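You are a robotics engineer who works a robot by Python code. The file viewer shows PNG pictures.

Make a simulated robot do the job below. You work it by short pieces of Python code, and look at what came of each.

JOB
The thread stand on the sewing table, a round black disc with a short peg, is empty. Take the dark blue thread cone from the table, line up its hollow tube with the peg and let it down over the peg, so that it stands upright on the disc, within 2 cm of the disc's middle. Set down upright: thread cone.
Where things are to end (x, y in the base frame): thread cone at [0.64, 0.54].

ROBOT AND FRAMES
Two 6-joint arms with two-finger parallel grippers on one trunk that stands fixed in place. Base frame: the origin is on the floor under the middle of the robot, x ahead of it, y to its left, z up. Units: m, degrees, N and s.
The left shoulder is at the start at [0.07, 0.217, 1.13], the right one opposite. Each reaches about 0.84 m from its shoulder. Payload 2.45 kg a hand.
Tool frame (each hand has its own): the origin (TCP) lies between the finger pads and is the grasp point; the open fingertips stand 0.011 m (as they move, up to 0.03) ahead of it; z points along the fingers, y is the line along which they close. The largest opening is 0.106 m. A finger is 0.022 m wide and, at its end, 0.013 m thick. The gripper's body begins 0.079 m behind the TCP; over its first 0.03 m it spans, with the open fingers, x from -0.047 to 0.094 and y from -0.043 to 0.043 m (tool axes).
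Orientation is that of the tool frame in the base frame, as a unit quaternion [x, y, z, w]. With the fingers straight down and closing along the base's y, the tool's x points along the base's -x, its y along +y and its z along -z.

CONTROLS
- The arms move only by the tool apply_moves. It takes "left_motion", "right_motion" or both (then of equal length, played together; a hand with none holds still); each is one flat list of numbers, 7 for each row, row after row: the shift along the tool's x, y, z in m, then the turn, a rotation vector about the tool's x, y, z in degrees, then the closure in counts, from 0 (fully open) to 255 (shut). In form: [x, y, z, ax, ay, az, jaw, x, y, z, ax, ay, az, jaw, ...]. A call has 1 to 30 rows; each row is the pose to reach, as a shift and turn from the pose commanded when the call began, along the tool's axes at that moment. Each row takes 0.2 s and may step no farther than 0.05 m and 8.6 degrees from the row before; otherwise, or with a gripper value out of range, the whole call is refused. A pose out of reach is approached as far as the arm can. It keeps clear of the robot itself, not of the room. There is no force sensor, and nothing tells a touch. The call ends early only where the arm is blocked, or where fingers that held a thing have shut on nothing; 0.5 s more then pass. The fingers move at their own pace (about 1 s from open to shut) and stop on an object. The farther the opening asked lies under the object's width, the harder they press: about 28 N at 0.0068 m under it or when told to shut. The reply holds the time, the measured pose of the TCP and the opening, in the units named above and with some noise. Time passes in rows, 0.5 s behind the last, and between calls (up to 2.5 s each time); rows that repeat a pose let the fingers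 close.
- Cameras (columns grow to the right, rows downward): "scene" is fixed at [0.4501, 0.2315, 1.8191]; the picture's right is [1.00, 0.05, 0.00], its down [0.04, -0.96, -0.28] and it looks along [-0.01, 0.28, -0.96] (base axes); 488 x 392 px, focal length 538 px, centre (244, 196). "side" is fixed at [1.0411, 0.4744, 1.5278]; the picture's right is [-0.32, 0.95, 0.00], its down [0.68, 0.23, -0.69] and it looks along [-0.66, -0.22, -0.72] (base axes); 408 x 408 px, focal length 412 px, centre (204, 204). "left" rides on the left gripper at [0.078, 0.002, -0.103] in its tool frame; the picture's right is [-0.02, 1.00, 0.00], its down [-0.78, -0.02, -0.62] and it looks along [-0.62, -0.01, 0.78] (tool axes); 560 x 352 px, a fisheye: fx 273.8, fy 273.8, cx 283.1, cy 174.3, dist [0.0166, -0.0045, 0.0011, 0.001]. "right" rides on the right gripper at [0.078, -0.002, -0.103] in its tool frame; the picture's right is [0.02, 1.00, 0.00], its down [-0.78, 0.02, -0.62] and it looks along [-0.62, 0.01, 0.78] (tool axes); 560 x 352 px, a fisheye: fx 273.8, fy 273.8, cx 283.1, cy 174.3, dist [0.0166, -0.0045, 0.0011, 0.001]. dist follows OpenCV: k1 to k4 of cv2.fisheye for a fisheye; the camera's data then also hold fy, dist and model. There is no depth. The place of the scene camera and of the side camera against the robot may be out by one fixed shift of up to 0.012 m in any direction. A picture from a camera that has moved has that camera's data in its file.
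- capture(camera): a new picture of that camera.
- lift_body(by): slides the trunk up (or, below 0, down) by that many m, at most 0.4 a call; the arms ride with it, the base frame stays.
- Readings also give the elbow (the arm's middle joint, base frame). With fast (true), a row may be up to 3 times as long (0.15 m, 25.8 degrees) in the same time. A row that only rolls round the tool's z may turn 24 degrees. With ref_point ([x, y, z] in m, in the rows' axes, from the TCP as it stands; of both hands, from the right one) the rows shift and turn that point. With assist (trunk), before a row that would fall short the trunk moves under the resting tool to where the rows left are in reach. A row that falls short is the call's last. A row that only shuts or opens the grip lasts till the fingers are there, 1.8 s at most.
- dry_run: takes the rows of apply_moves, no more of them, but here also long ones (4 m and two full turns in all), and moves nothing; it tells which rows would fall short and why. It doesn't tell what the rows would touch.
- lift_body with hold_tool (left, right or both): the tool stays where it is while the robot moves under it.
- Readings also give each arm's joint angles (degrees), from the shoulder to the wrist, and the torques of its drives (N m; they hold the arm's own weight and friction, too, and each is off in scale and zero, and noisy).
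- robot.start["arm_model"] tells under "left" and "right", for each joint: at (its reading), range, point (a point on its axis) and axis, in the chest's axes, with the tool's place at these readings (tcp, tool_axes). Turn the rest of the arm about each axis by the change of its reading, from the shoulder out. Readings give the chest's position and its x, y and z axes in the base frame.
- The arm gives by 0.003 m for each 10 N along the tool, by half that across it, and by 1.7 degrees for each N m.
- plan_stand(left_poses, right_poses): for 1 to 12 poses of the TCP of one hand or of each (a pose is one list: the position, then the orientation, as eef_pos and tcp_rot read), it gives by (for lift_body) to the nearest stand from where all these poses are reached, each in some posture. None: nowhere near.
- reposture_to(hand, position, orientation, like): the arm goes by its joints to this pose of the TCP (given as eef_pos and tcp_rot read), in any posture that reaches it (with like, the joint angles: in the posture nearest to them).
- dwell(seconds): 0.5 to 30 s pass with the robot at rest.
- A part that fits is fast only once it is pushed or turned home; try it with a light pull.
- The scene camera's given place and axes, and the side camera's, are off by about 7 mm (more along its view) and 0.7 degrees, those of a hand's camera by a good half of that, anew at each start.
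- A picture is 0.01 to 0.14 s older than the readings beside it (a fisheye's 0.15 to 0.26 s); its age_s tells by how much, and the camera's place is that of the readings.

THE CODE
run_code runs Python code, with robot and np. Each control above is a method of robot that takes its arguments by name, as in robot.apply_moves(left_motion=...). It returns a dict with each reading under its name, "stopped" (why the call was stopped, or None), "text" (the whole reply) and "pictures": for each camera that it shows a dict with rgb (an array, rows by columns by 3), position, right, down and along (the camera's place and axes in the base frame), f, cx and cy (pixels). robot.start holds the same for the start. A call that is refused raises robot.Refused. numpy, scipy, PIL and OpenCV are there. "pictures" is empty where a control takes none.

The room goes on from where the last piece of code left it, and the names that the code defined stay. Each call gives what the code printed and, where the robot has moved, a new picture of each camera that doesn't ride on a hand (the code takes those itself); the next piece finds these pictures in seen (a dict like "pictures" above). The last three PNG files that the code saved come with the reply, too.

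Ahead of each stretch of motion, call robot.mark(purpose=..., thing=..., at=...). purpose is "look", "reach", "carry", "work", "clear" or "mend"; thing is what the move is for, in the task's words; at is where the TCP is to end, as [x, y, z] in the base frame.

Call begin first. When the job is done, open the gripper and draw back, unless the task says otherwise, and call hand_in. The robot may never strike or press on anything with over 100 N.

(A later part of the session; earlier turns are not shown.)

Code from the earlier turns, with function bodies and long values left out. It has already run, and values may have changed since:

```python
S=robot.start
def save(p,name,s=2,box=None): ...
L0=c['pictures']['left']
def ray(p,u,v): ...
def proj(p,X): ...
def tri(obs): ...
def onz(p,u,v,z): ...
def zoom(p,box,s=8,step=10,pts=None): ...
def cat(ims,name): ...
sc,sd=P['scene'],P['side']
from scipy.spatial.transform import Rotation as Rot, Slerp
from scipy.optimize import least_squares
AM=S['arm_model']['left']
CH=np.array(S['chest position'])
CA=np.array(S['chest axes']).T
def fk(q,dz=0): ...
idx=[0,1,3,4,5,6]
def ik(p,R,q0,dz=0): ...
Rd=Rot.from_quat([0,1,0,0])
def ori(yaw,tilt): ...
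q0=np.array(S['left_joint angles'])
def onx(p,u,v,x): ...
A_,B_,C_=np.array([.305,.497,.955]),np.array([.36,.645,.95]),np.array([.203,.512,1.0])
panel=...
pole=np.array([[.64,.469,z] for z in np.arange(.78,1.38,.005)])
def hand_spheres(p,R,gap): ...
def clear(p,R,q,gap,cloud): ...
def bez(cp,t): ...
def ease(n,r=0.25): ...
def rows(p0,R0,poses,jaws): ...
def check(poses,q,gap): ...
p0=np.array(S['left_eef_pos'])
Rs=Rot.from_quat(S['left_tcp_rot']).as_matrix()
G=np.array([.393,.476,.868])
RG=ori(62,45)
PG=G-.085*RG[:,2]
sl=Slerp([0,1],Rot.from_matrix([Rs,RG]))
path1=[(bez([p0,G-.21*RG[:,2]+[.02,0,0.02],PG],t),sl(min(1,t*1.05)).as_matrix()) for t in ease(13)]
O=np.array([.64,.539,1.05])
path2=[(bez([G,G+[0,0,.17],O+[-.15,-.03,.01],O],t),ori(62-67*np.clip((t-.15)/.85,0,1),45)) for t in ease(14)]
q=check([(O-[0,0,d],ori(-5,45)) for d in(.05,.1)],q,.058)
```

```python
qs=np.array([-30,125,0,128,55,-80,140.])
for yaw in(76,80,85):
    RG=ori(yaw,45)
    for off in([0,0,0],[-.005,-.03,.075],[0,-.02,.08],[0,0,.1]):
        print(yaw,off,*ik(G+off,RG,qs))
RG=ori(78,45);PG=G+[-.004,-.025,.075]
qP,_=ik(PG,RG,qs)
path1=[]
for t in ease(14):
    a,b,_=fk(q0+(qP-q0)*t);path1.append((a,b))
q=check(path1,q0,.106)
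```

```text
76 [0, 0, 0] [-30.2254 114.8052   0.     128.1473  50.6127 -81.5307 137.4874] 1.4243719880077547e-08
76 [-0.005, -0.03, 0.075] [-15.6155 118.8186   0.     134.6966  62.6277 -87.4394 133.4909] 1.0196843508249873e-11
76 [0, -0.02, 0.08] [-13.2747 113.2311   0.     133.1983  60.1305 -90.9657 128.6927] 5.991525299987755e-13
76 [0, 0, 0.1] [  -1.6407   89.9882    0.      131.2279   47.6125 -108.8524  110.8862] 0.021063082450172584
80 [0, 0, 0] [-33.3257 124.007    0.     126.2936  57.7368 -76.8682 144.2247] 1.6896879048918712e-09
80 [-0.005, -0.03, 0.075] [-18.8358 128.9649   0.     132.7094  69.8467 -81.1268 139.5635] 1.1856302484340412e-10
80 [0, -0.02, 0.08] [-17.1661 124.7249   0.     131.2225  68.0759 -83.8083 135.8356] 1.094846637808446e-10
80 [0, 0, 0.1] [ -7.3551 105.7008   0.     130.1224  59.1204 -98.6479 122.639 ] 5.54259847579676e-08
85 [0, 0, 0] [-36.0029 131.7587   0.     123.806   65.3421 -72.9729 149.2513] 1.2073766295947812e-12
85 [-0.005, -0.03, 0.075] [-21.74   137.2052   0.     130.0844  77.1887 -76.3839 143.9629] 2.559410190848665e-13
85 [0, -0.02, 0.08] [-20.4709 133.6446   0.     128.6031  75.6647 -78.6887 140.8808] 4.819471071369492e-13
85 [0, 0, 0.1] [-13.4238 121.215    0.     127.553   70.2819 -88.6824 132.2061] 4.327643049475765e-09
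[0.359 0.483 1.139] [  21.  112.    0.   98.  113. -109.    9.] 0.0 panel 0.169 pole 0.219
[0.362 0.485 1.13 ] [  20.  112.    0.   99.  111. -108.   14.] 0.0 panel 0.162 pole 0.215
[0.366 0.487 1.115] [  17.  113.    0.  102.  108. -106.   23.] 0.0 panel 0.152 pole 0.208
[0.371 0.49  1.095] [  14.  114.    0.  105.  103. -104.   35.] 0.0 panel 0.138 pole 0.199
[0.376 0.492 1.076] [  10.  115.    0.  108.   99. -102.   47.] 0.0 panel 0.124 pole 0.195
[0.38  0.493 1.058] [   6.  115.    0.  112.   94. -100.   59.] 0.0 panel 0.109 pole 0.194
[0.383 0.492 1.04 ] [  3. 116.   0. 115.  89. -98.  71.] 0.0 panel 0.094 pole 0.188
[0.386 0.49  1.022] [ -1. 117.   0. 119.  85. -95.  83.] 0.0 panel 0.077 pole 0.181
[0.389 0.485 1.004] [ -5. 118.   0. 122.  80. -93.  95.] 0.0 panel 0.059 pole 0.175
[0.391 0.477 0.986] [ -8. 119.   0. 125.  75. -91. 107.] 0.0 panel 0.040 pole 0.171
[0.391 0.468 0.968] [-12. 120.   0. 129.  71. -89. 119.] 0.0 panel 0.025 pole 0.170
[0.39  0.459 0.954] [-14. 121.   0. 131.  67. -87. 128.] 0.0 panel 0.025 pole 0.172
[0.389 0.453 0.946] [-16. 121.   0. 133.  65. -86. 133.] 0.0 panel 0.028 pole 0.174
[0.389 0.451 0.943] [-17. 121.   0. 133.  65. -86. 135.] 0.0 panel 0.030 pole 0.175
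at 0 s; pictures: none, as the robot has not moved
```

```python
RG=ori(82,45);PG=G+[-.002,-.028,.068]
qP,_=ik(PG,RG,qs)
e0=p0-fk(q0)[0]
path1=[]
for t in ease(19,0.18):
    a,b,_=fk(q0+(qP-q0)*t);path1.append((a+e0*(1-t)+np.array([.006,-.008,0])*np.sin(np.pi*t**2),b))
path1[-1]=(PG,RG)
def steps(p,R,poses):
    m=[]
    for a,b in poses:
        m.append((np.linalg.norm(a-p),np.degrees(Rot.from_matrix(R.T@b).magnitude())));p,R=a,b
    return np.max(m,0)
for n in range(12,20):
    path1=[]
    for t in ease(n,0.2):
        a,b,_=fk(q0+(qP-q0)*t);path1.append((a+e0*(1-t)+np.array([.006,-.008,0])*np.sin(np.pi*t**2),b))
    path1[-1]=(PG,RG)
    if steps(p0,Rs,path1)[1]<8.3:break
q=check(path1,q0,.106);print(n,steps(p0,Rs,path1))
m=rows(p0,Rs,path1,0)
d=robot.dry_run(left_motion=m);print(d['text'])
if 'would fall short' not in d['text']:
    robot.mark(purpose='reach',thing='dark blue thread cone',at=list(map(float,G)))
    r=robot.apply_moves(left_motion=m);print(r['text'])
    c1=robot.capture(camera='left');L1=c1['pictures']['left'];save(L1,'left.png',2.5)
```

```text
[0.363 0.485 1.14 ] [  20.  113.    0.   97.  115. -107.    7.] 0.0 panel 0.171 pole 0.216
[0.365 0.486 1.135] [  19.  114.    0.   98.  114. -106.   11.] 0.0 panel 0.167 pole 0.213
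[0.368 0.487 1.126] [  17.  115.    0.   99.  112. -105.   17.] 0.0 panel 0.162 pole 0.209
[0.372 0.488 1.115] [  14.  116.    0.  101.  109. -103.   25.] 0.0 panel 0.154 pole 0.202
[0.377 0.49  1.103] [  11.  118.    0.  103.  107. -101.   34.] 0.0 panel 0.146 pole 0.195
[0.381 0.49  1.09 ] [  8. 120.   0. 106. 104. -99.  43.] 0.0 panel 0.138 pole 0.190
[0.385 0.49  1.078] [  5. 122.   0. 108. 102. -96.  52.] 0.0 panel 0.129 pole 0.188
[0.39  0.489 1.066] [  2. 124.   0. 110. 100. -94.  61.] 0.0 panel 0.120 pole 0.186
[0.394 0.487 1.054] [ -1. 126.   0. 112.  97. -91.  71.] 0.0 panel 0.110 pole 0.177
[0.397 0.484 1.041] [ -4. 128.   0. 114.  95. -88.  80.] 0.0 panel 0.099 pole 0.171
[0.4   0.481 1.028] [ -7. 130.   0. 116.  93. -86.  89.] 0.0 panel 0.087 pole 0.165
[0.403 0.476 1.014] [-10. 132.   0. 119.  91. -83.  98.] 0.0 panel 0.074 pole 0.160
[0.404 0.471 1.   ] [-13. 134.   0. 121.  88. -81. 107.] 0.0 panel 0.061 pole 0.158
[0.403 0.466 0.985] [-15. 135.   0. 123.  85. -79. 116.] 0.0 panel 0.048 pole 0.157
[0.401 0.461 0.97 ] [-18. 135.   0. 125.  81. -78. 125.] 0.0 panel 0.038 pole 0.159
[0.398 0.455 0.955] [-20. 135.   0. 128.  78. -77. 133.] 0.0 panel 0.034 pole 0.163
[0.394 0.451 0.945] [-21. 134.   0. 129.  75. -77. 138.] 0.0 panel 0.035 pole 0.167
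[0.392 0.449 0.938] [-22. 134.   0. 130.  73. -78. 141.] 0.0 panel 0.036 pole 0.170
[0.391 0.448 0.936] [-22. 133.   0. 131.  72. -78. 142.] 0.0 panel 0.036 pole 0.171
19 [0.0164 8.5367]
every row is in reach
t: 5.1
left_eef_pos: [0.3887, 0.4469, 0.9364]
left_tcp_rot: [-0.605, 0.699, 0.251, 0.289]
left_finger_gap: 0.1059
left_joint angles: [-20.9, 132.1, 0.0, 132.1, 71.7, -79.2, 142.6]
left_joint torques: [9.2, 7.28, 0.22, -2.63, -0.63, -0.69, -0.03]
left_elbow: [0.1703, 0.4394, 1.3087]
right_eef_pos: [0.6051, 0.0338, 1.1147]
right_tcp_rot: [0.0, 1.0, 0.001, -0.001]
right_finger_gap: 0.1063
right_joint angles: [109.8, -23.5, 0.0, 2.1, 8.4, -110.2, 25.3]
right_joint torques: [19.98, 4.16, 0.51, 7.98, 0.32, -0.15, 0.09]
right_elbow: [0.3158, -0.0978, 1.2516]
left joints allow a turn about the tool's z of: [310.0, -30.0]
trunk travel left (down, up): [-0.603, 0.337]
chest position: [0.003, 0.002, 1.1286]
chest axes: [[1.0, 0.0, -0.003], [0.0, 1.0, -0.0017], [0.003, 0.0017, 1.0]]
at 5 s; pictures: scene, side, left.png
```

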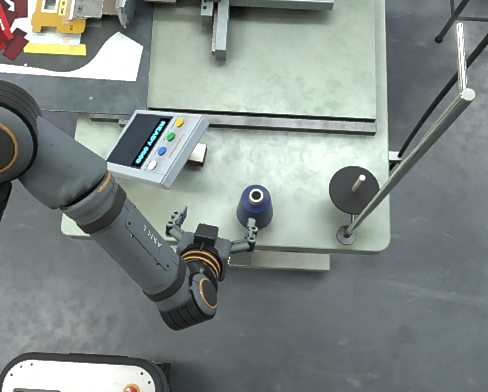

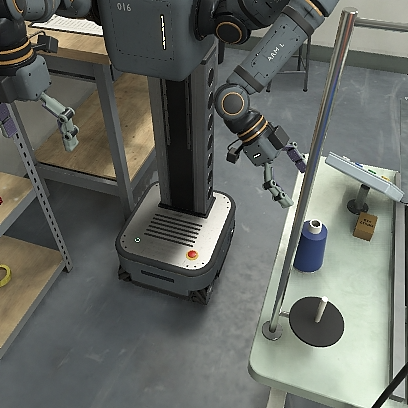

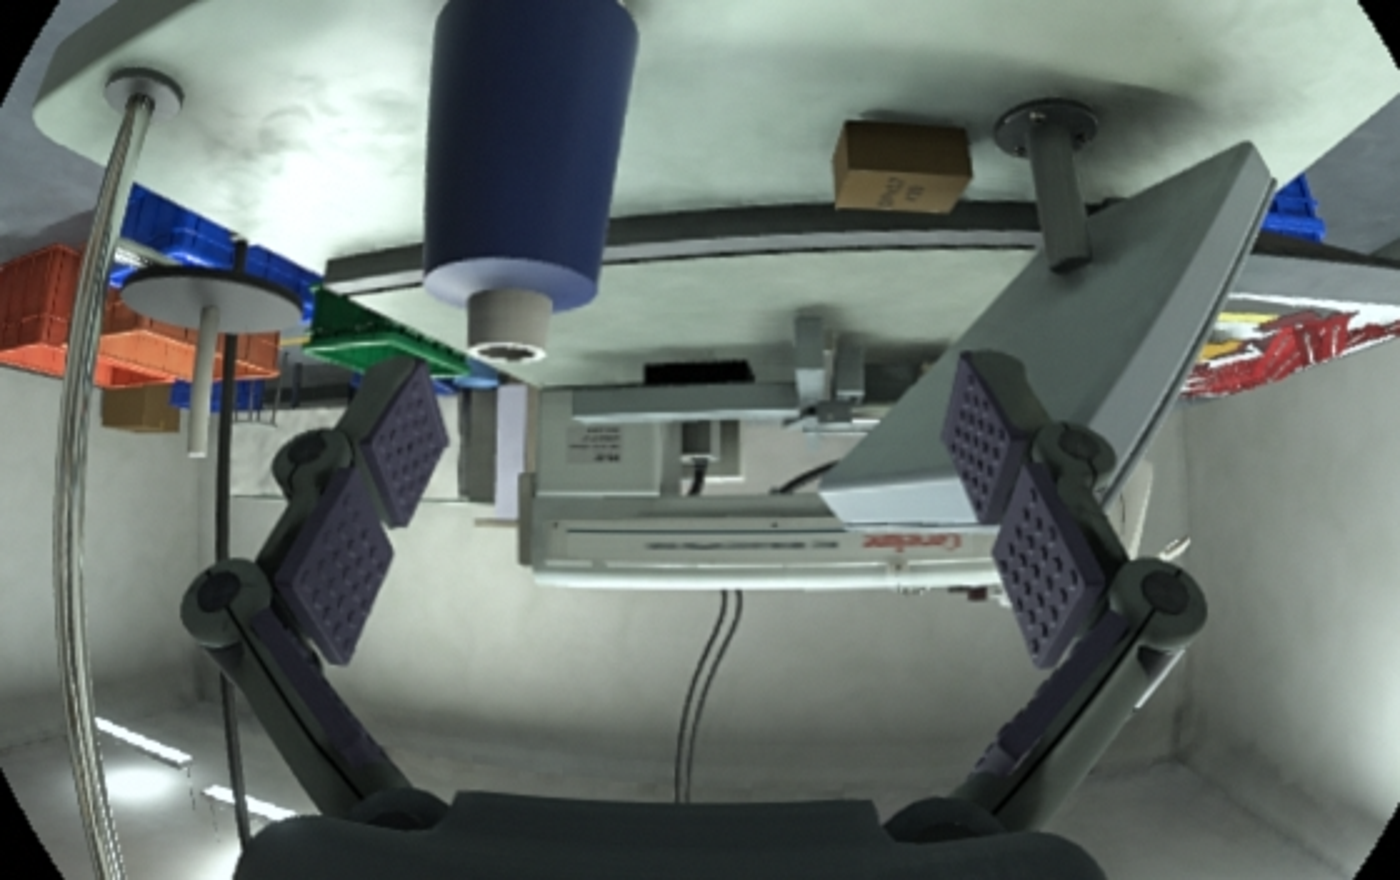

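```python
sc1=robot.capture(camera='scene')['pictures']['scene'];sd1=robot.capture(camera='side')['pictures']['side']
c1=robot.capture(camera='left');L1b=c1['pictures']['left'];print(c1['text'])
print(np.abs(sc1['rgb'][180:235,230:280].astype(float)-seen['scene']['rgb'][180:235,230:280]).mean(),np.abs(L1b['rgb'][:150,160:260].astype(float)-L1['rgb'][:150,160:260]).mean())
for l in(L1,L1b):print({a:b for a,b in l.items() if a in('position','along','right')})
cat([zoom(sc1,(228,178,283,236)),zoom(sd1,(285,212,335,280)),zoom(L1b,(160,80,255,155))],'a.png')
cat([zoom(L1b,(30,15,130,195),6),zoom(L1b,(160,0,270,150),6)],'b.png')
```

```text
taken
0.9532121212121212 1.3063555555555555
{'position': array([0.37  , 0.3202, 0.9542]), 'right': array([-0.9873,  0.1576,  0.0174]), 'along': array([ 0.1547,  0.9812, -0.1155])}
{'position': array([0.37  , 0.3202, 0.9542]), 'right': array([-0.9873,  0.1576,  0.0174]), 'along': array([ 0.1547,  0.9812, -0.1155])}
at 5 s; pictures: a.png, b.png
```

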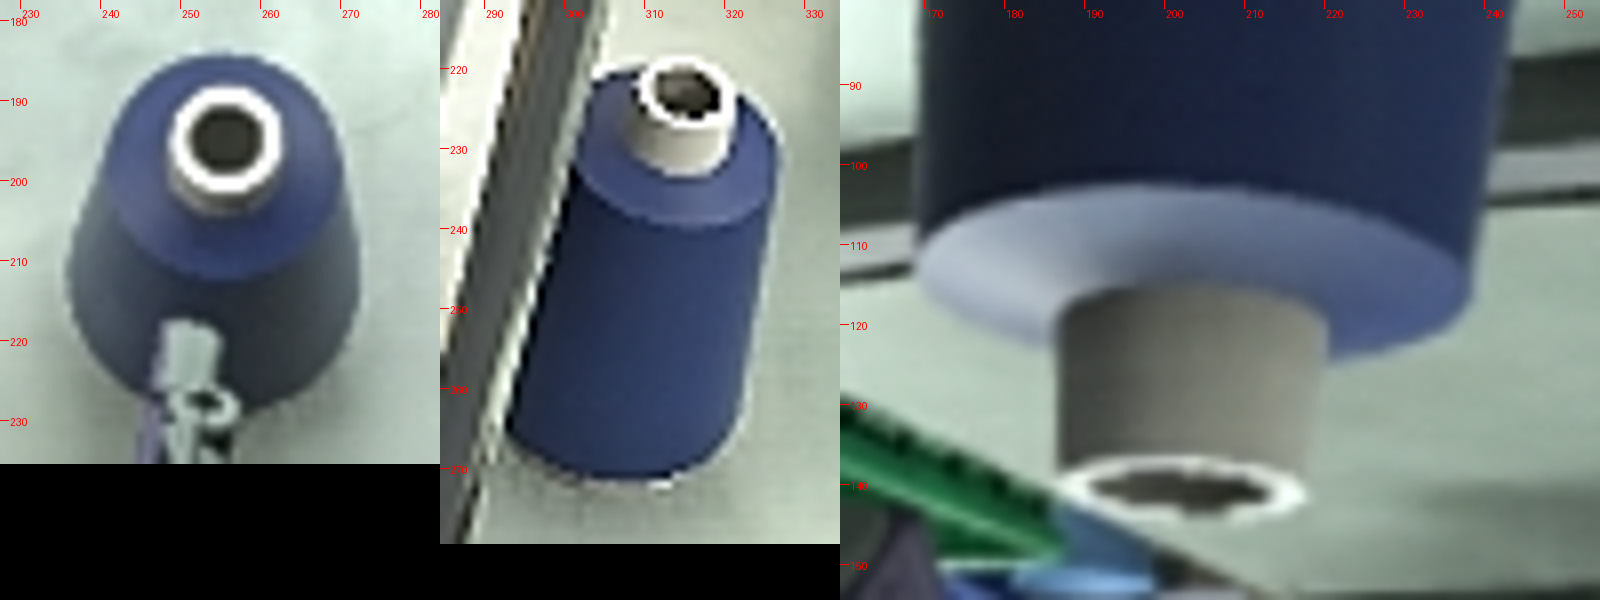

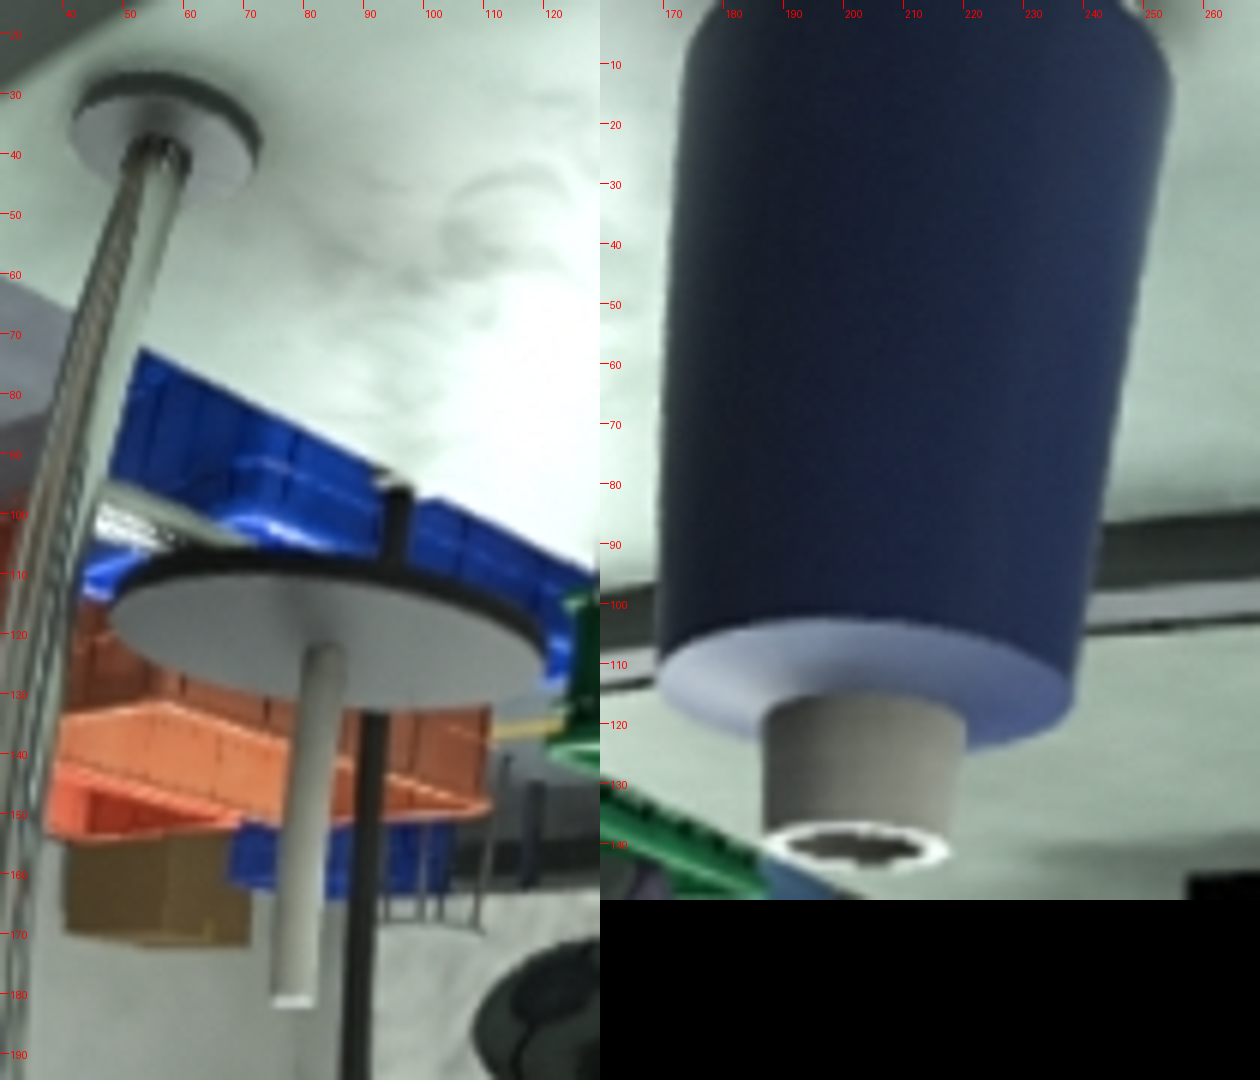

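```python
print(tri([(sc1,255.75,194.9),(sd1,315.25,223.1),(L1b,202.25,140.75)]))
def pose(r): return np.array(r['left_eef_pos']),Rot.from_quat(r['left_tcp_rot']).as_matrix()
p1,R1=pose(r)
pads=np.array([[x,y,z] for x in(-.011,.011) for y in(-.053,.053) for z in(.011,-.0265)])
uv=proj(L1b,p1+pads@R1.T);print(np.c_[pads,uv])
cat([zoom(L1b,(120,130,195,225),9,pts=uv),zoom(L1b,(365,130,440,225),9,pts=uv)],'a.png')
cat([zoom(sc1,(155,195,270,265),8,pts=proj(sc1,p1+pads@R1.T)),zoom(sd1,(250,130,320,220),8,pts=proj(sd1,p1+pads@R1.T))],'b.png')
```

```text
(array([0.4584, 0.5064, 0.9063]), [array([ 0.2, -0.9]), array([-1.9,  1. ]), array([3.5, 2.4])])
[[ -0.011   -0.053    0.011  189.6302 173.9774]
 [ -0.011   -0.053   -0.0265 169.5721 225.2213]
 [ -0.011    0.053    0.011  382.1995 170.5555]
 [ -0.011    0.053   -0.0265 403.7811 221.3594]
 [  0.011   -0.053    0.011  180.3693 139.9148]
 [  0.011   -0.053   -0.0265 154.053  188.8629]
 [  0.011    0.053    0.011  390.1047 136.0113]
 [  0.011    0.053   -0.0265 417.932  184.2711]]
at 5 s; pictures: a.png, b.png
```

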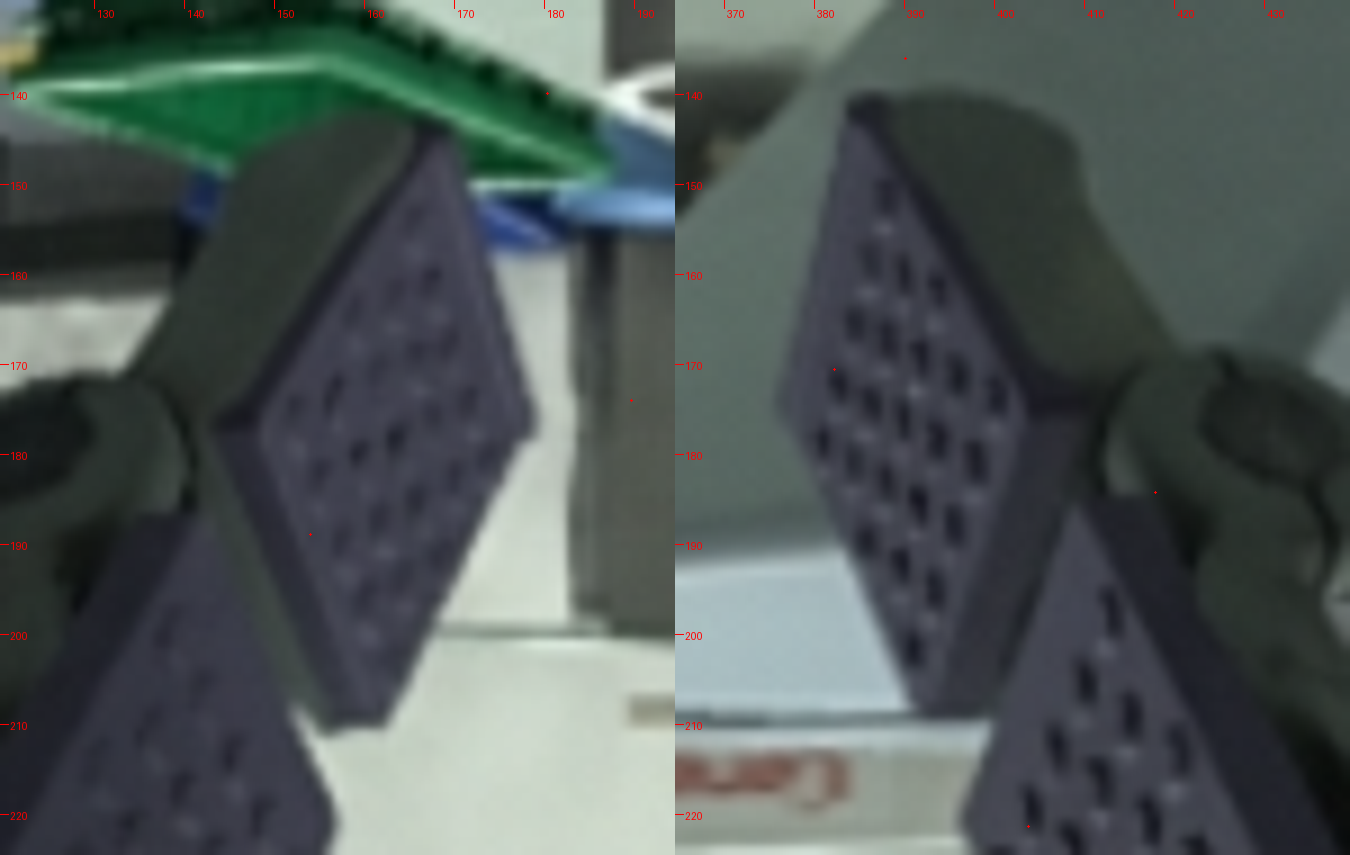

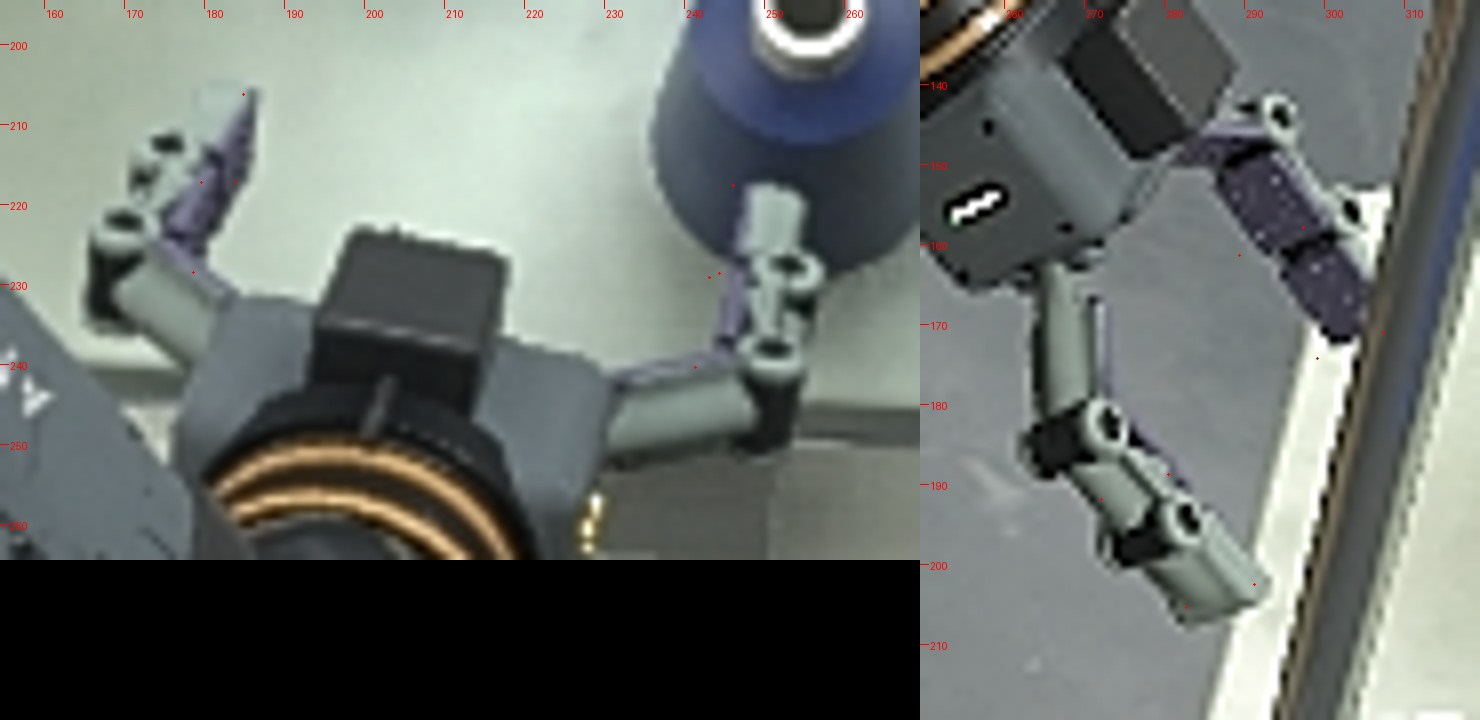

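```python
def adj(p,x):
    M=np.array([p['right'],p['down'],p['along']]).T
    M2=M@Rot.from_rotvec(x[3:]).as_matrix();o=dict(p)
    o['position']=np.array(p['position'])+M@x[:3];o['right'],o['down'],o['along']=M2.T;return o
W={'pegtop':[(0,sc,362,177),(1,sd,324.6,298.6),(2,L0,315.3,223.1),(2,L1b,78.2,181.3)],
'pegbase':[(0,sc,353.5,189.3),(1,sd,316.5,319.9),(2,L0,312.6,195.1),(2,L1b,83.7,122.5)],
'flange':[(0,sc,345.9,234.7),(1,sd,271.8,330),(2,L0,276.6,169.5),(2,L1b,56.7,38.7)],
'cone0':[(0,sc,218.6,208),(2,L0,274.9,74.9)],
'cone1':[(0,sc,255.75,194.9),(1,sd,315.25,223.1),(2,L1b,202.25,140.75)]}
def BA():
    names=list(W)
    def f(x):
        C=x[:18].reshape(3,6);g=x[18:27];X=x[27:].reshape(-1,3);res=[]
        for c,sp,sr in zip(C,(.008,.008,.003),(.6,.6,.35)):res+=list(c[:3]/sp)+list(np.degrees(c[3:])/sr)
        def ob(i,p,X,u,v,s): res.extend((proj(adj(p,C[i]),X)[0]-[u,v])/s)
        for n,Xi in zip(names,X):
            for i,p,u,v in W[n]:ob(i,p,Xi,u,v,.7 if i==2 else .4)
        res+=list((X[0,:2]-X[1,:2])/.0003)+[(X[3,2]-X[4,2])/.0003]
        T=lambda a,b,c:p1+R1@np.array([a,b,c])
        w,zt,zb=g[:3];res+=[(w-.011)/.0005,(zt-.011)/.001]
        for a,b,c,u,v in[(-w,-1,zt,179.3,176.7),(w,-1,zt,169.7,143.9),(w,-1,zb,148.2,176.7),(-w,-1,zb,162.5,210),(-w,1,zt,375.6,174.5),(w,1,zt,383.4,141.2),(w,1,zb,404.2,174.5),(-w,1,zb,390.8,208.6)]:ob(2,L1b,T(a,b*.053,c),u,v,1)
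        for k,b,o in[(g[3:6],1,[(175.4,212.5),(303.4,156),(430.3,177.1)]),(g[6:9],1,[(169.6,222),(294.5,143.75),(465.1,236.3)]),(g[3:6],-1,[(253.25,227.75),(282.9,194),(121.5,178.7)]),(g[6:9],-1,[(251,238.1),(272.9,182.5),(86.7,236)])]:
            ob(0,sc,T(-k[0],b*k[1],k[2]),*o[0],.7);ob(1,sd,T(-k[0],b*k[1],k[2]),*o[1],.7);ob(2,L1b,T(k[0],b*k[1],k[2]),*o[2],1)
        return np.array(res)
    x0=np.r_[np.zeros(18),.011,.011,-.015,.012,.065,-.02,.012,.065,-.055,np.concatenate([tri([o[1:] for o in W[n]])[0] for n in names])]
    s=least_squares(f,x0);print('rms',np.sqrt((s.fun**2).mean()),np.abs(s.fun).max())
    C=s.x[:18].reshape(3,6);print(C[:,:3],np.degrees(C[:,3:]),s.x[18:27])
    sig=np.sqrt(np.diag(np.linalg.inv(s.jac.T@s.jac)))[27:].reshape(-1,3)
    X=dict(zip(names,s.x[27:].reshape(-1,3)))
    for n,sg in zip(names,sig):print(n,X[n],sg)
    return C,X
C,X=BA()
def circ(c,z,rad): a=np.linspace(0,2*np.pi,40);return np.c_[c[0]+rad*np.cos(a),c[1]+rad*np.sin(a),np.full(40,z)]
ct=X['cone1']
def conem(ct): return np.vstack([circ(ct,ct[2],.012),circ(ct,ct[2]-.022,.0265),circ(ct,ct[2]-.118,.036),circ(ct,ct[2]-.13,.028)])
M=conem(ct)
cat([zoom(sc1,(228,178,283,236),pts=proj(adj(sc1,C[0]),M)),zoom(sd1,(285,212,335,280),pts=proj(adj(sd1,C[1]),M)),zoom(L1b,(160,0,270,150),6,pts=proj(adj(L1b,C[2]),M))],'a.png')
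```

```text
rms 0.5852709487308504 2.2033477521241025
[[-0.0052  0.0025  0.0011]
 [-0.0023  0.0016  0.0126]
 [ 0.0042 -0.001   0.0031]] [[ 0.11    0.1181 -0.5692]
 [ 0.1247  0.0211  0.4174]
 [ 0.2587  0.2806 -0.5134]] [ 0.0104  0.0103 -0.0163  0.0119  0.065  -0.0198  0.0115  0.0658 -0.0516]
pegtop [0.6377 0.5404 0.9284] [0.0011 0.0013 0.0011]
pegbase [0.6377 0.5404 0.858 ] [0.0011 0.0014 0.0012]
flange [0.638  0.4708 0.7784] [0.0013 0.0015 0.0014]
cone0 [0.3912 0.4769 0.904 ] [0.0007 0.0009 0.0009]
cone1 [0.4547 0.5048 0.904 ] [0.0006 0.001  0.0008]
at 5 s; pictures: a.png
```

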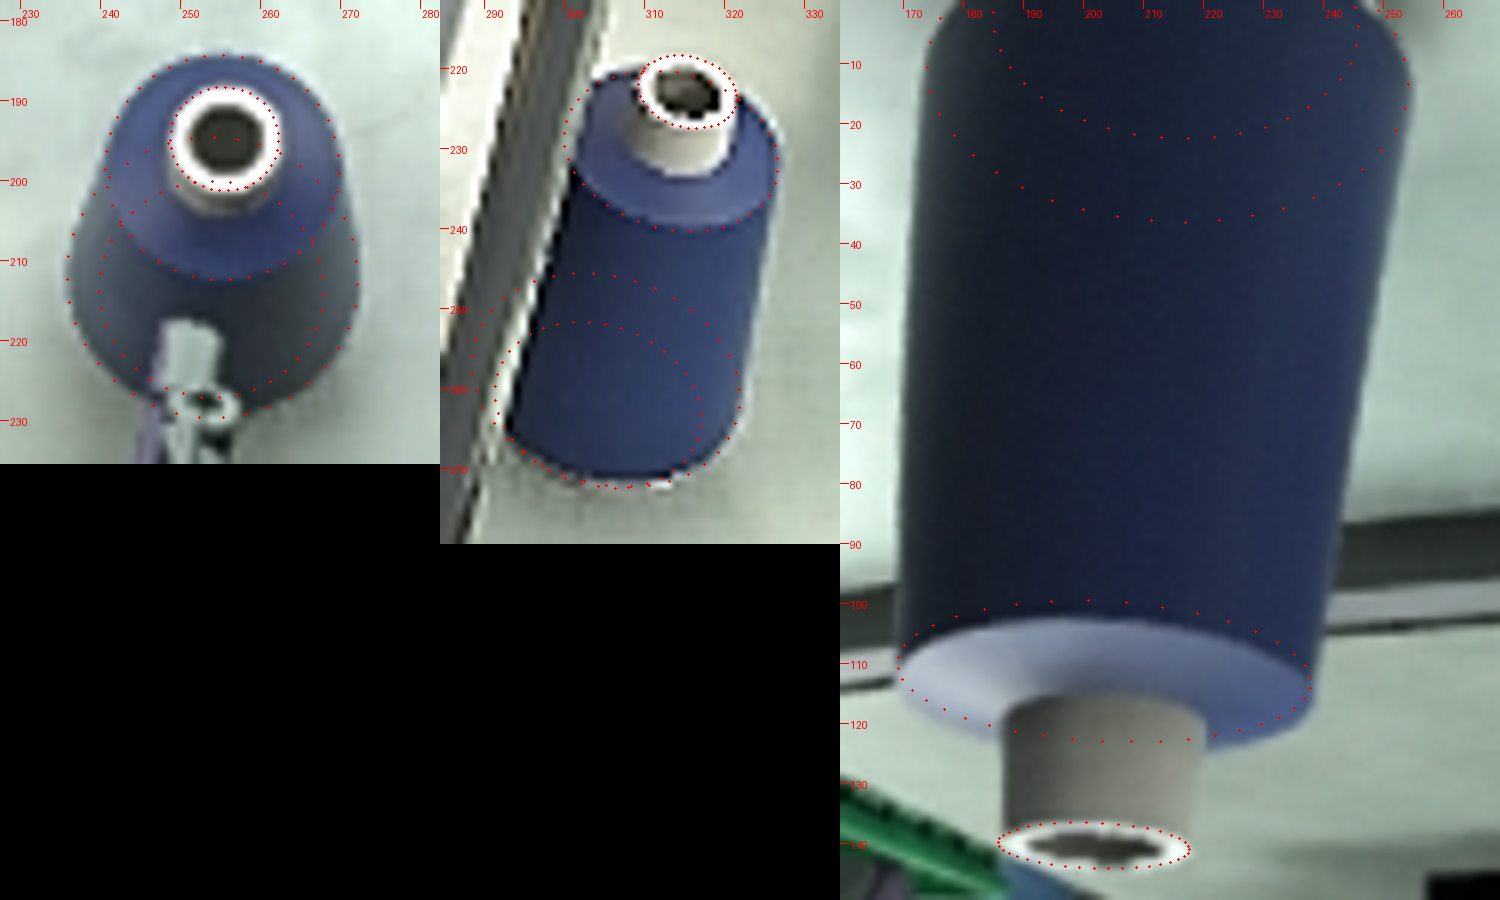

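```python
G=np.array([.4547,.5048,.866]);YG=68;RG=ori(YG,45)
conec=np.vstack([circ(ct,z,np.interp(z,[.786,.884,.8845,.904],[.036,.0265,.013,.012])) for z in np.arange(.786,.905,.0035)])
sl=Slerp([0,1],Rot.from_matrix([R1,RG]))
path=[(bez([p1,G-.088*RG[:,2]+[.004,0,0],G-.055*RG[:,2],G],t),sl(min(1,t*1.6)).as_matrix()) for t in ease(9,.25)]
q=check(path,np.array(r['left_joint angles']),.106)
print([round(min(np.linalg.norm(conec-c,axis=1).min()-rr for c,rr in hand_spheres(a,b,.106)),3) for a,b in path],steps(p1,R1,path))
m=rows(p1,R1,path,0);print(robot.dry_run(left_motion=m)['text'])
O=np.array([.638,.5404,1.04])
path2=[(bez([G,G+[0,0,.15],O+[-.12,0,.015],O],t),ori(YG-(YG+3)*np.clip((t-.25)/.75,0,1)**1.3,45)) for t in ease(17,.2)]
q=check(path2,q,.058);print(steps(G,RG,path2))
q=check([(O-[0,0,d],ori(-3,45)) for d in(.05,.09)],q,.058)
```

```text
[0.393 0.447 0.936] [-22. 134.   0. 131.  72. -77. 142.] 0.0 panel 0.038 pole 0.170
[0.405 0.448 0.932] [-24. 136.   0. 129.  72. -74. 141.] 0.0 panel 0.044 pole 0.159
[0.419 0.452 0.926] [-25. 136.   0. 128.  69. -72. 139.] 0.0 panel 0.050 pole 0.147
[0.43  0.458 0.918] [-26. 133.   0. 126.  64. -71. 137.] 0.0 panel 0.053 pole 0.137
[0.437 0.467 0.907] [-27. 128.   0. 125.  59. -71. 133.] 0.0 panel 0.056 pole 0.130
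[0.444 0.478 0.895] [-29. 125.   0. 123.  56. -70. 132.] 0.0 panel 0.056 pole 0.123
[0.449 0.491 0.88 ] [-32. 125.   0. 120.  54. -68. 132.] 0.0 panel 0.056 pole 0.116
[0.453 0.501 0.87 ] [-35. 125.   0. 118.  53. -66. 132.] 0.0 panel 0.058 pole 0.111
[0.455 0.505 0.866] [-36. 125.   0. 117.  53. -65. 132.] 0.0 panel 0.059 pole 0.109
[np.float64(0.049), np.float64(0.048), np.float64(0.046), np.float64(0.041), np.float64(0.035), np.float64(0.027), np.float64(0.022), np.float64(0.02), np.float64(0.019)] [0.0203 3.2536]
every row is in reach
[0.455 0.505 0.871] [-34. 124.   0. 117.  53. -66. 131.] 0.0 panel 0.075 pole 0.132
[0.455 0.505 0.885] [-31. 122.   0. 118.  54. -68. 128.] 0.0 panel 0.074 pole 0.132
[0.456 0.506 0.907] [-26. 119.   0. 119.  55. -71. 123.] 0.0 panel 0.075 pole 0.130
[0.46  0.508 0.933] [-21. 118.   0. 119.  57. -73. 118.] 0.0 panel 0.080 pole 0.127
[0.466 0.51  0.957] [-18. 119.   0. 118.  61. -74. 115.] 0.0 panel 0.091 pole 0.121
[0.474 0.513 0.977] [-13. 116.   0. 117.  61. -75. 108.] 0.0 panel 0.103 pole 0.115
[0.483 0.517 0.994] [ -8. 111.   0. 117.  59. -76.  99.] 0.0 panel 0.116 pole 0.108
[0.495 0.521 1.009] [ -3. 105.   0. 115.  57. -76.  88.] 0.0 panel 0.131 pole 0.099
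[0.508 0.525 1.02 ] [  3.  98.   0. 113.  55. -76.  77.] 0.0 panel 0.127 pole 0.088
[0.524 0.528 1.03 ] [  7.  93.   0. 111.  55. -74.  65.] 0.0 panel 0.111 pole 0.076
[0.541 0.532 1.036] [  5.  98.   0. 107.  62. -65.  58.] 0.0 panel 0.130 pole 0.062
[0.561 0.535 1.041] [ -1. 105.   0. 102.  73. -52.  49.] 0.0 panel 0.148 pole 0.049
[0.582 0.538 1.043] [ -8. 113.   0.  95.  88. -40.  35.] 0.0 panel 0.155 pole 0.035
[0.605 0.539 1.043] [-16. 120.   0.  87. 112. -31.  11.] 0.0 panel 0.164 pole 0.024
[0.623 0.54  1.042] [-23. 125.   0.  79. 138. -29. -14.] 0.0 panel 0.173 pole 0.019
[0.634 0.54  1.04 ] [-28. 127.   0.  74. 154. -30. -29.] 0.0 panel 0.179 pole 0.017
[0.638 0.54  1.04 ] [-30. 128.   0.  72. 159. -31. -34.] 0.0 panel 0.181 pole 0.016
[0.027  8.5013]
[0.638 0.54  0.99 ] [-35. 127.   0.  74. 164. -25. -40.] 0.0 panel 0.160 pole 0.016
[0.638 0.54  0.95 ] [-41. 127.   0.  74. 174. -21. -49.] 0.0 panel 0.152 pole 0.016
at 5 s; pictures: scene, side
```

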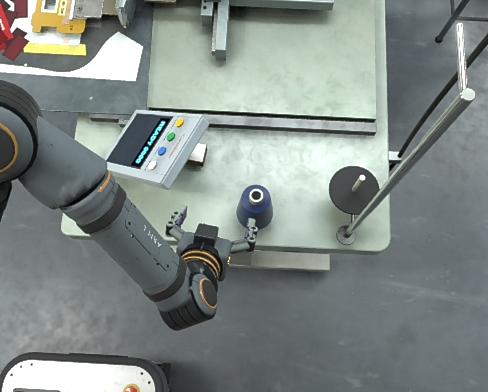

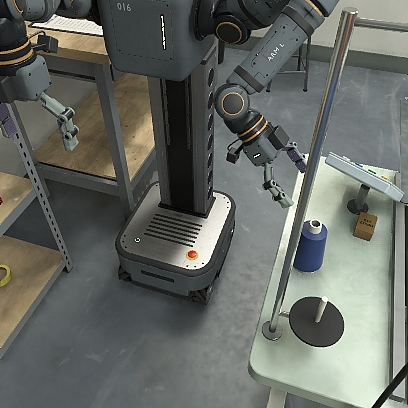

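```python
robot.mark(purpose='reach',thing='dark blue thread cone',at=list(map(float,G)))
r=robot.apply_moves(left_motion=m);print(r['text'])
L2=robot.capture(camera='left')['pictures']['left'];sc2=robot.capture(camera='scene')['pictures']['scene'];sd2=robot.capture(camera='side')['pictures']['side']
def conem(ct): return np.vstack([circ(ct,ct[2],.0118),circ(ct,ct[2]-.020,.0262),circ(ct,ct[2]-.118,.036),circ(ct,ct[2]-.13,.028)])
M=conem(ct)
cat([zoom(L2,(0,0,560,352),3,50,pts=proj(adj(L2,C[2]),M))],'left.png')
cat([zoom(sc2,(205,165,305,245),pts=proj(adj(sc1,C[0]),M)),zoom(sd2,(270,195,345,285),pts=proj(adj(sd1,C[1]),M))],'a.png')
```

```text
t: 7.4
left_eef_pos: [0.4551, 0.5051, 0.8665]
left_tcp_rot: [-0.519, 0.764, 0.213, 0.319]
left_finger_gap: 0.1059
left_joint angles: [-34.8, 123.8, 0.0, 117.8, 51.9, -66.2, 132.4]
left_joint torques: [11.12, 7.08, 0.38, -1.99, -0.87, -0.52, -0.14]
left_elbow: [0.1894, 0.4619, 1.248]
right_eef_pos: [0.6055, 0.0338, 1.1148]
right_tcp_rot: [0.0, 1.0, 0.001, -0.001]
right_finger_gap: 0.1063
right_joint angles: [109.9, -23.5, 0.0, 2.0, 8.5, -110.1, 25.2]
right_joint torques: [19.49, 4.14, 0.42, 8.26, 0.28, -0.24, 0.07]
right_elbow: [0.3154, -0.0998, 1.252]
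left joints allow a turn about the tool's z of: [300.0, -40.0]
trunk travel left (down, up): [-0.603, 0.337]
chest position: [0.0033, 0.0022, 1.1286]
chest axes: [[1.0, 0.0, -0.0033], [0.0, 1.0, -0.0018], [0.0033, 0.0018, 1.0]]
at 7 s; pictures: scene, side, left.png, a.png
```

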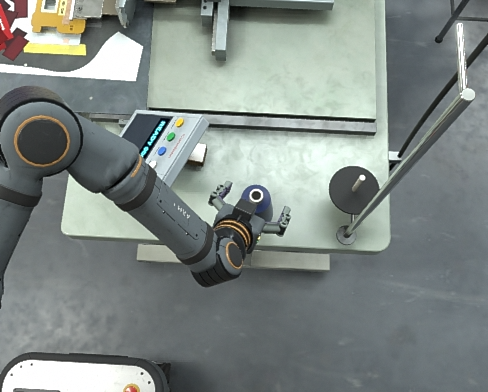

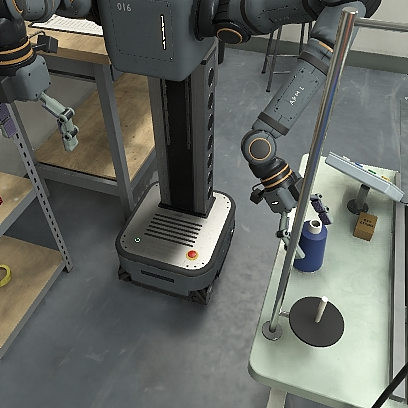

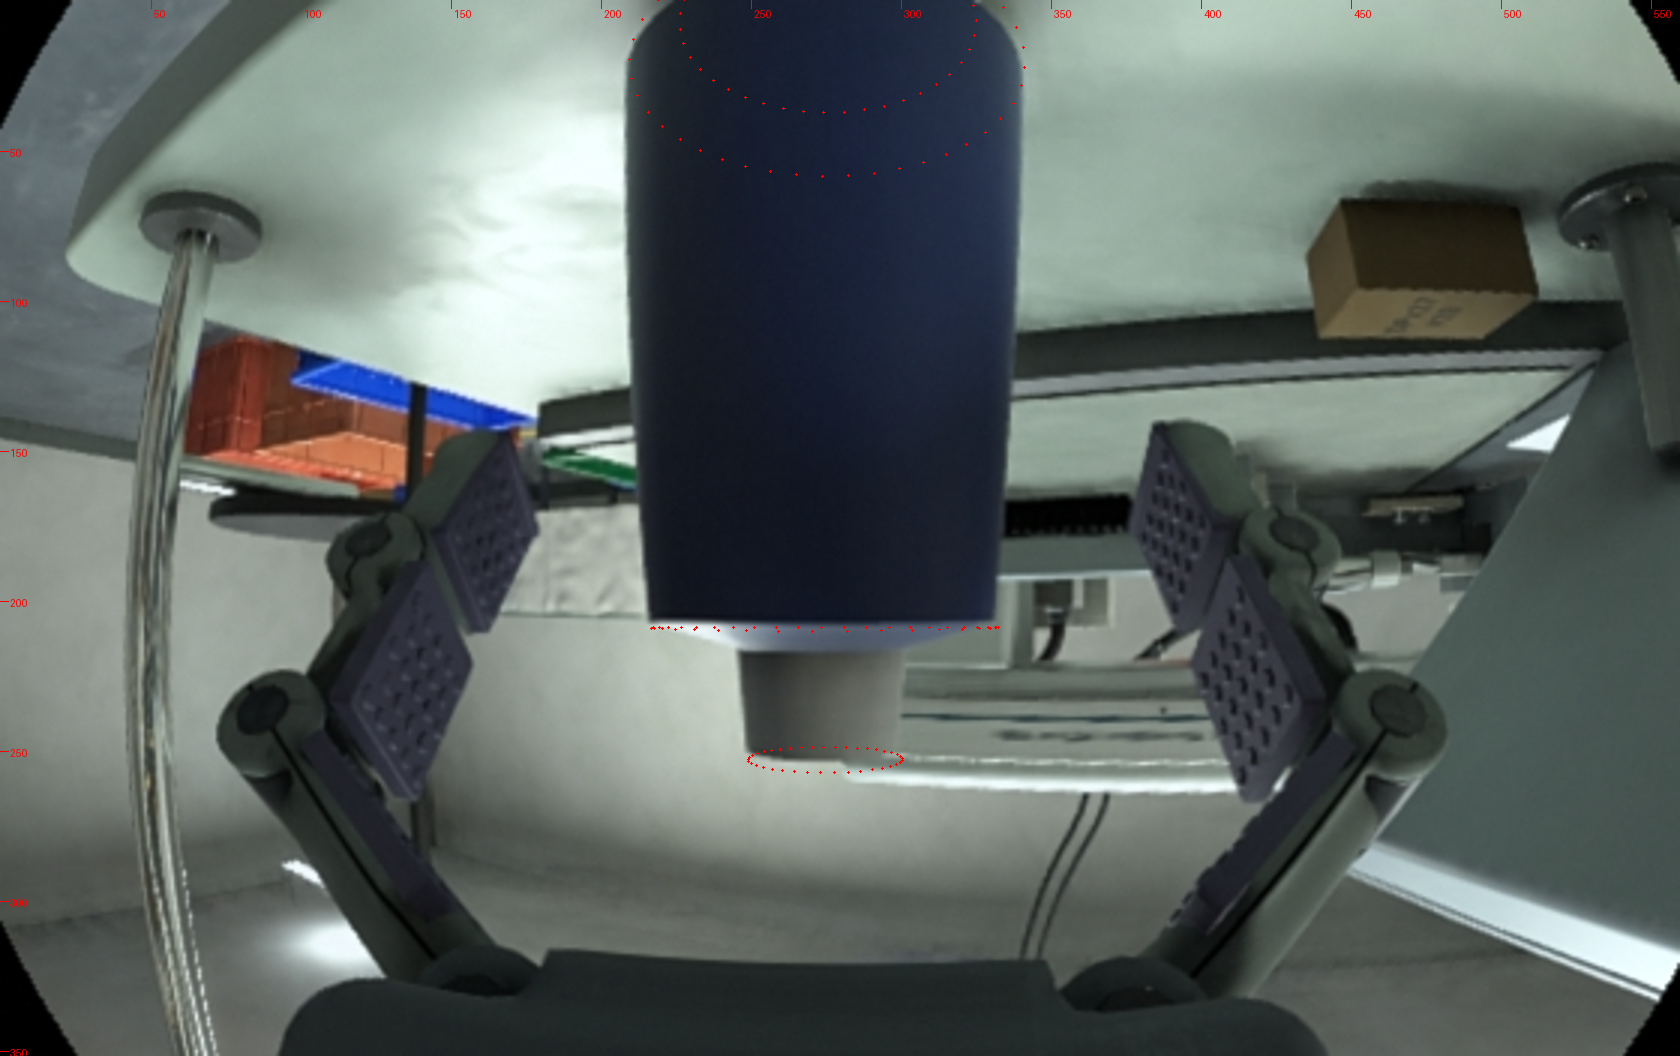

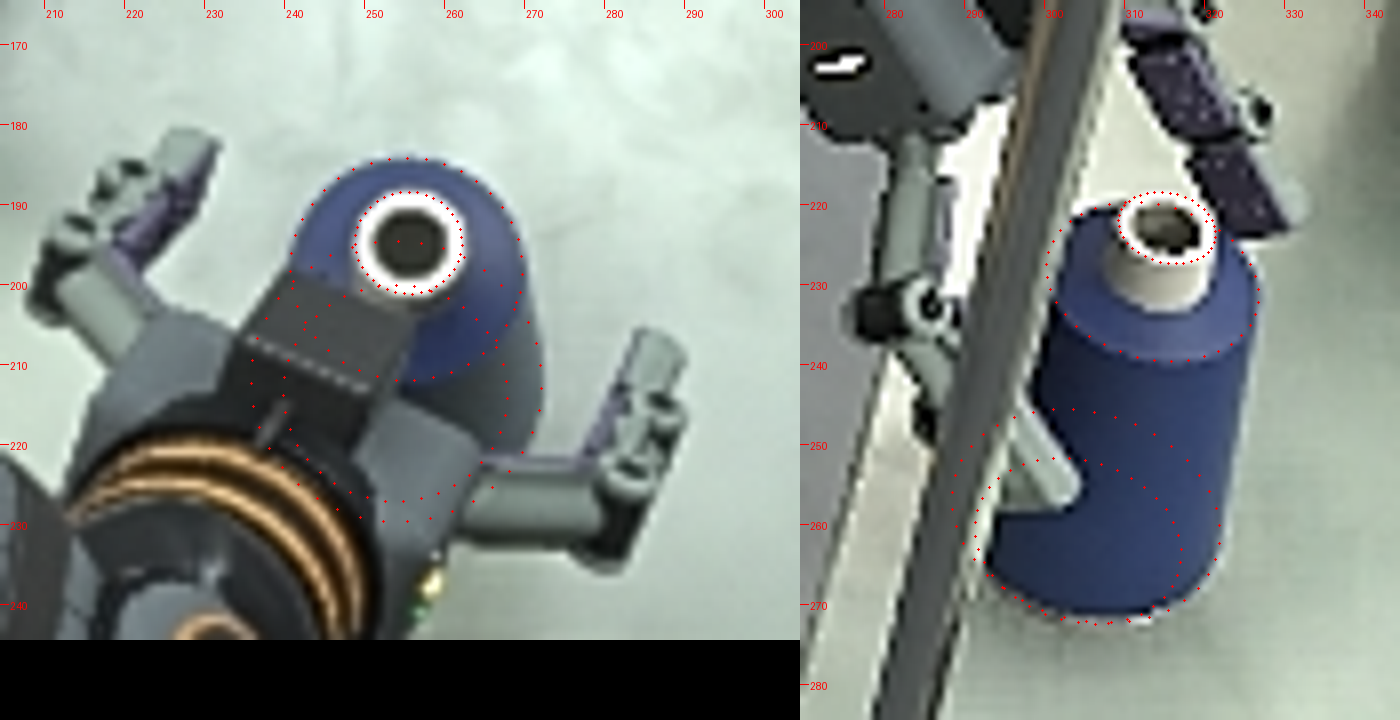

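```python
r=robot.apply_moves(left_motion=[0,0,0,0,0,0,255]);print(r['text'])
p3,R3=pose(r)
L3=robot.capture(camera='left')['pictures']['left'];sc2=robot.capture(camera='scene')['pictures']['scene'];sd2=robot.capture(camera='side')['pictures']['side']
cat([zoom(L3,(0,0,560,352),3,50,pts=proj(adj(L3,C[2]),M))],'left.png')
cat([zoom(sc2,(205,165,305,245),pts=proj(adj(sc1,C[0]),M)),zoom(sd2,(270,195,345,285),pts=proj(adj(sd1,C[1]),M))],'a.png')
```

```text
t: 8.8
left_eef_pos: [0.4562, 0.5064, 0.8666]
left_tcp_rot: [-0.52, 0.764, 0.215, 0.318]
left_finger_gap: 0.0599
left_joint angles: [-34.6, 123.6, 0.0, 117.9, 52.0, -66.3, 132.1]
left_joint torques: [9.98, 6.78, 0.29, -0.56, -0.29, -0.33, -0.07]
left_elbow: [0.1858, 0.4661, 1.2493]
right_eef_pos: [0.6055, 0.0338, 1.1146]
right_tcp_rot: [0.0, 1.0, 0.001, -0.002]
right_finger_gap: 0.1063
right_joint angles: [109.9, -23.5, 0.0, 2.1, 8.5, -110.1, 25.2]
right_joint torques: [19.78, 4.14, 0.23, 8.09, 0.33, -0.15, 0.09]
right_elbow: [0.3199, -0.0973, 1.2512]
left joints allow a turn about the tool's z of: [300.0, -40.0]
trunk travel left (down, up): [-0.603, 0.337]
chest position: [0.0033, 0.0021, 1.1287]
chest axes: [[1.0, 0.0, -0.0033], [0.0, 1.0, -0.0018], [0.0033, 0.0018, 1.0]]
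at 9 s; pictures: scene, side, left.png, a.png
```

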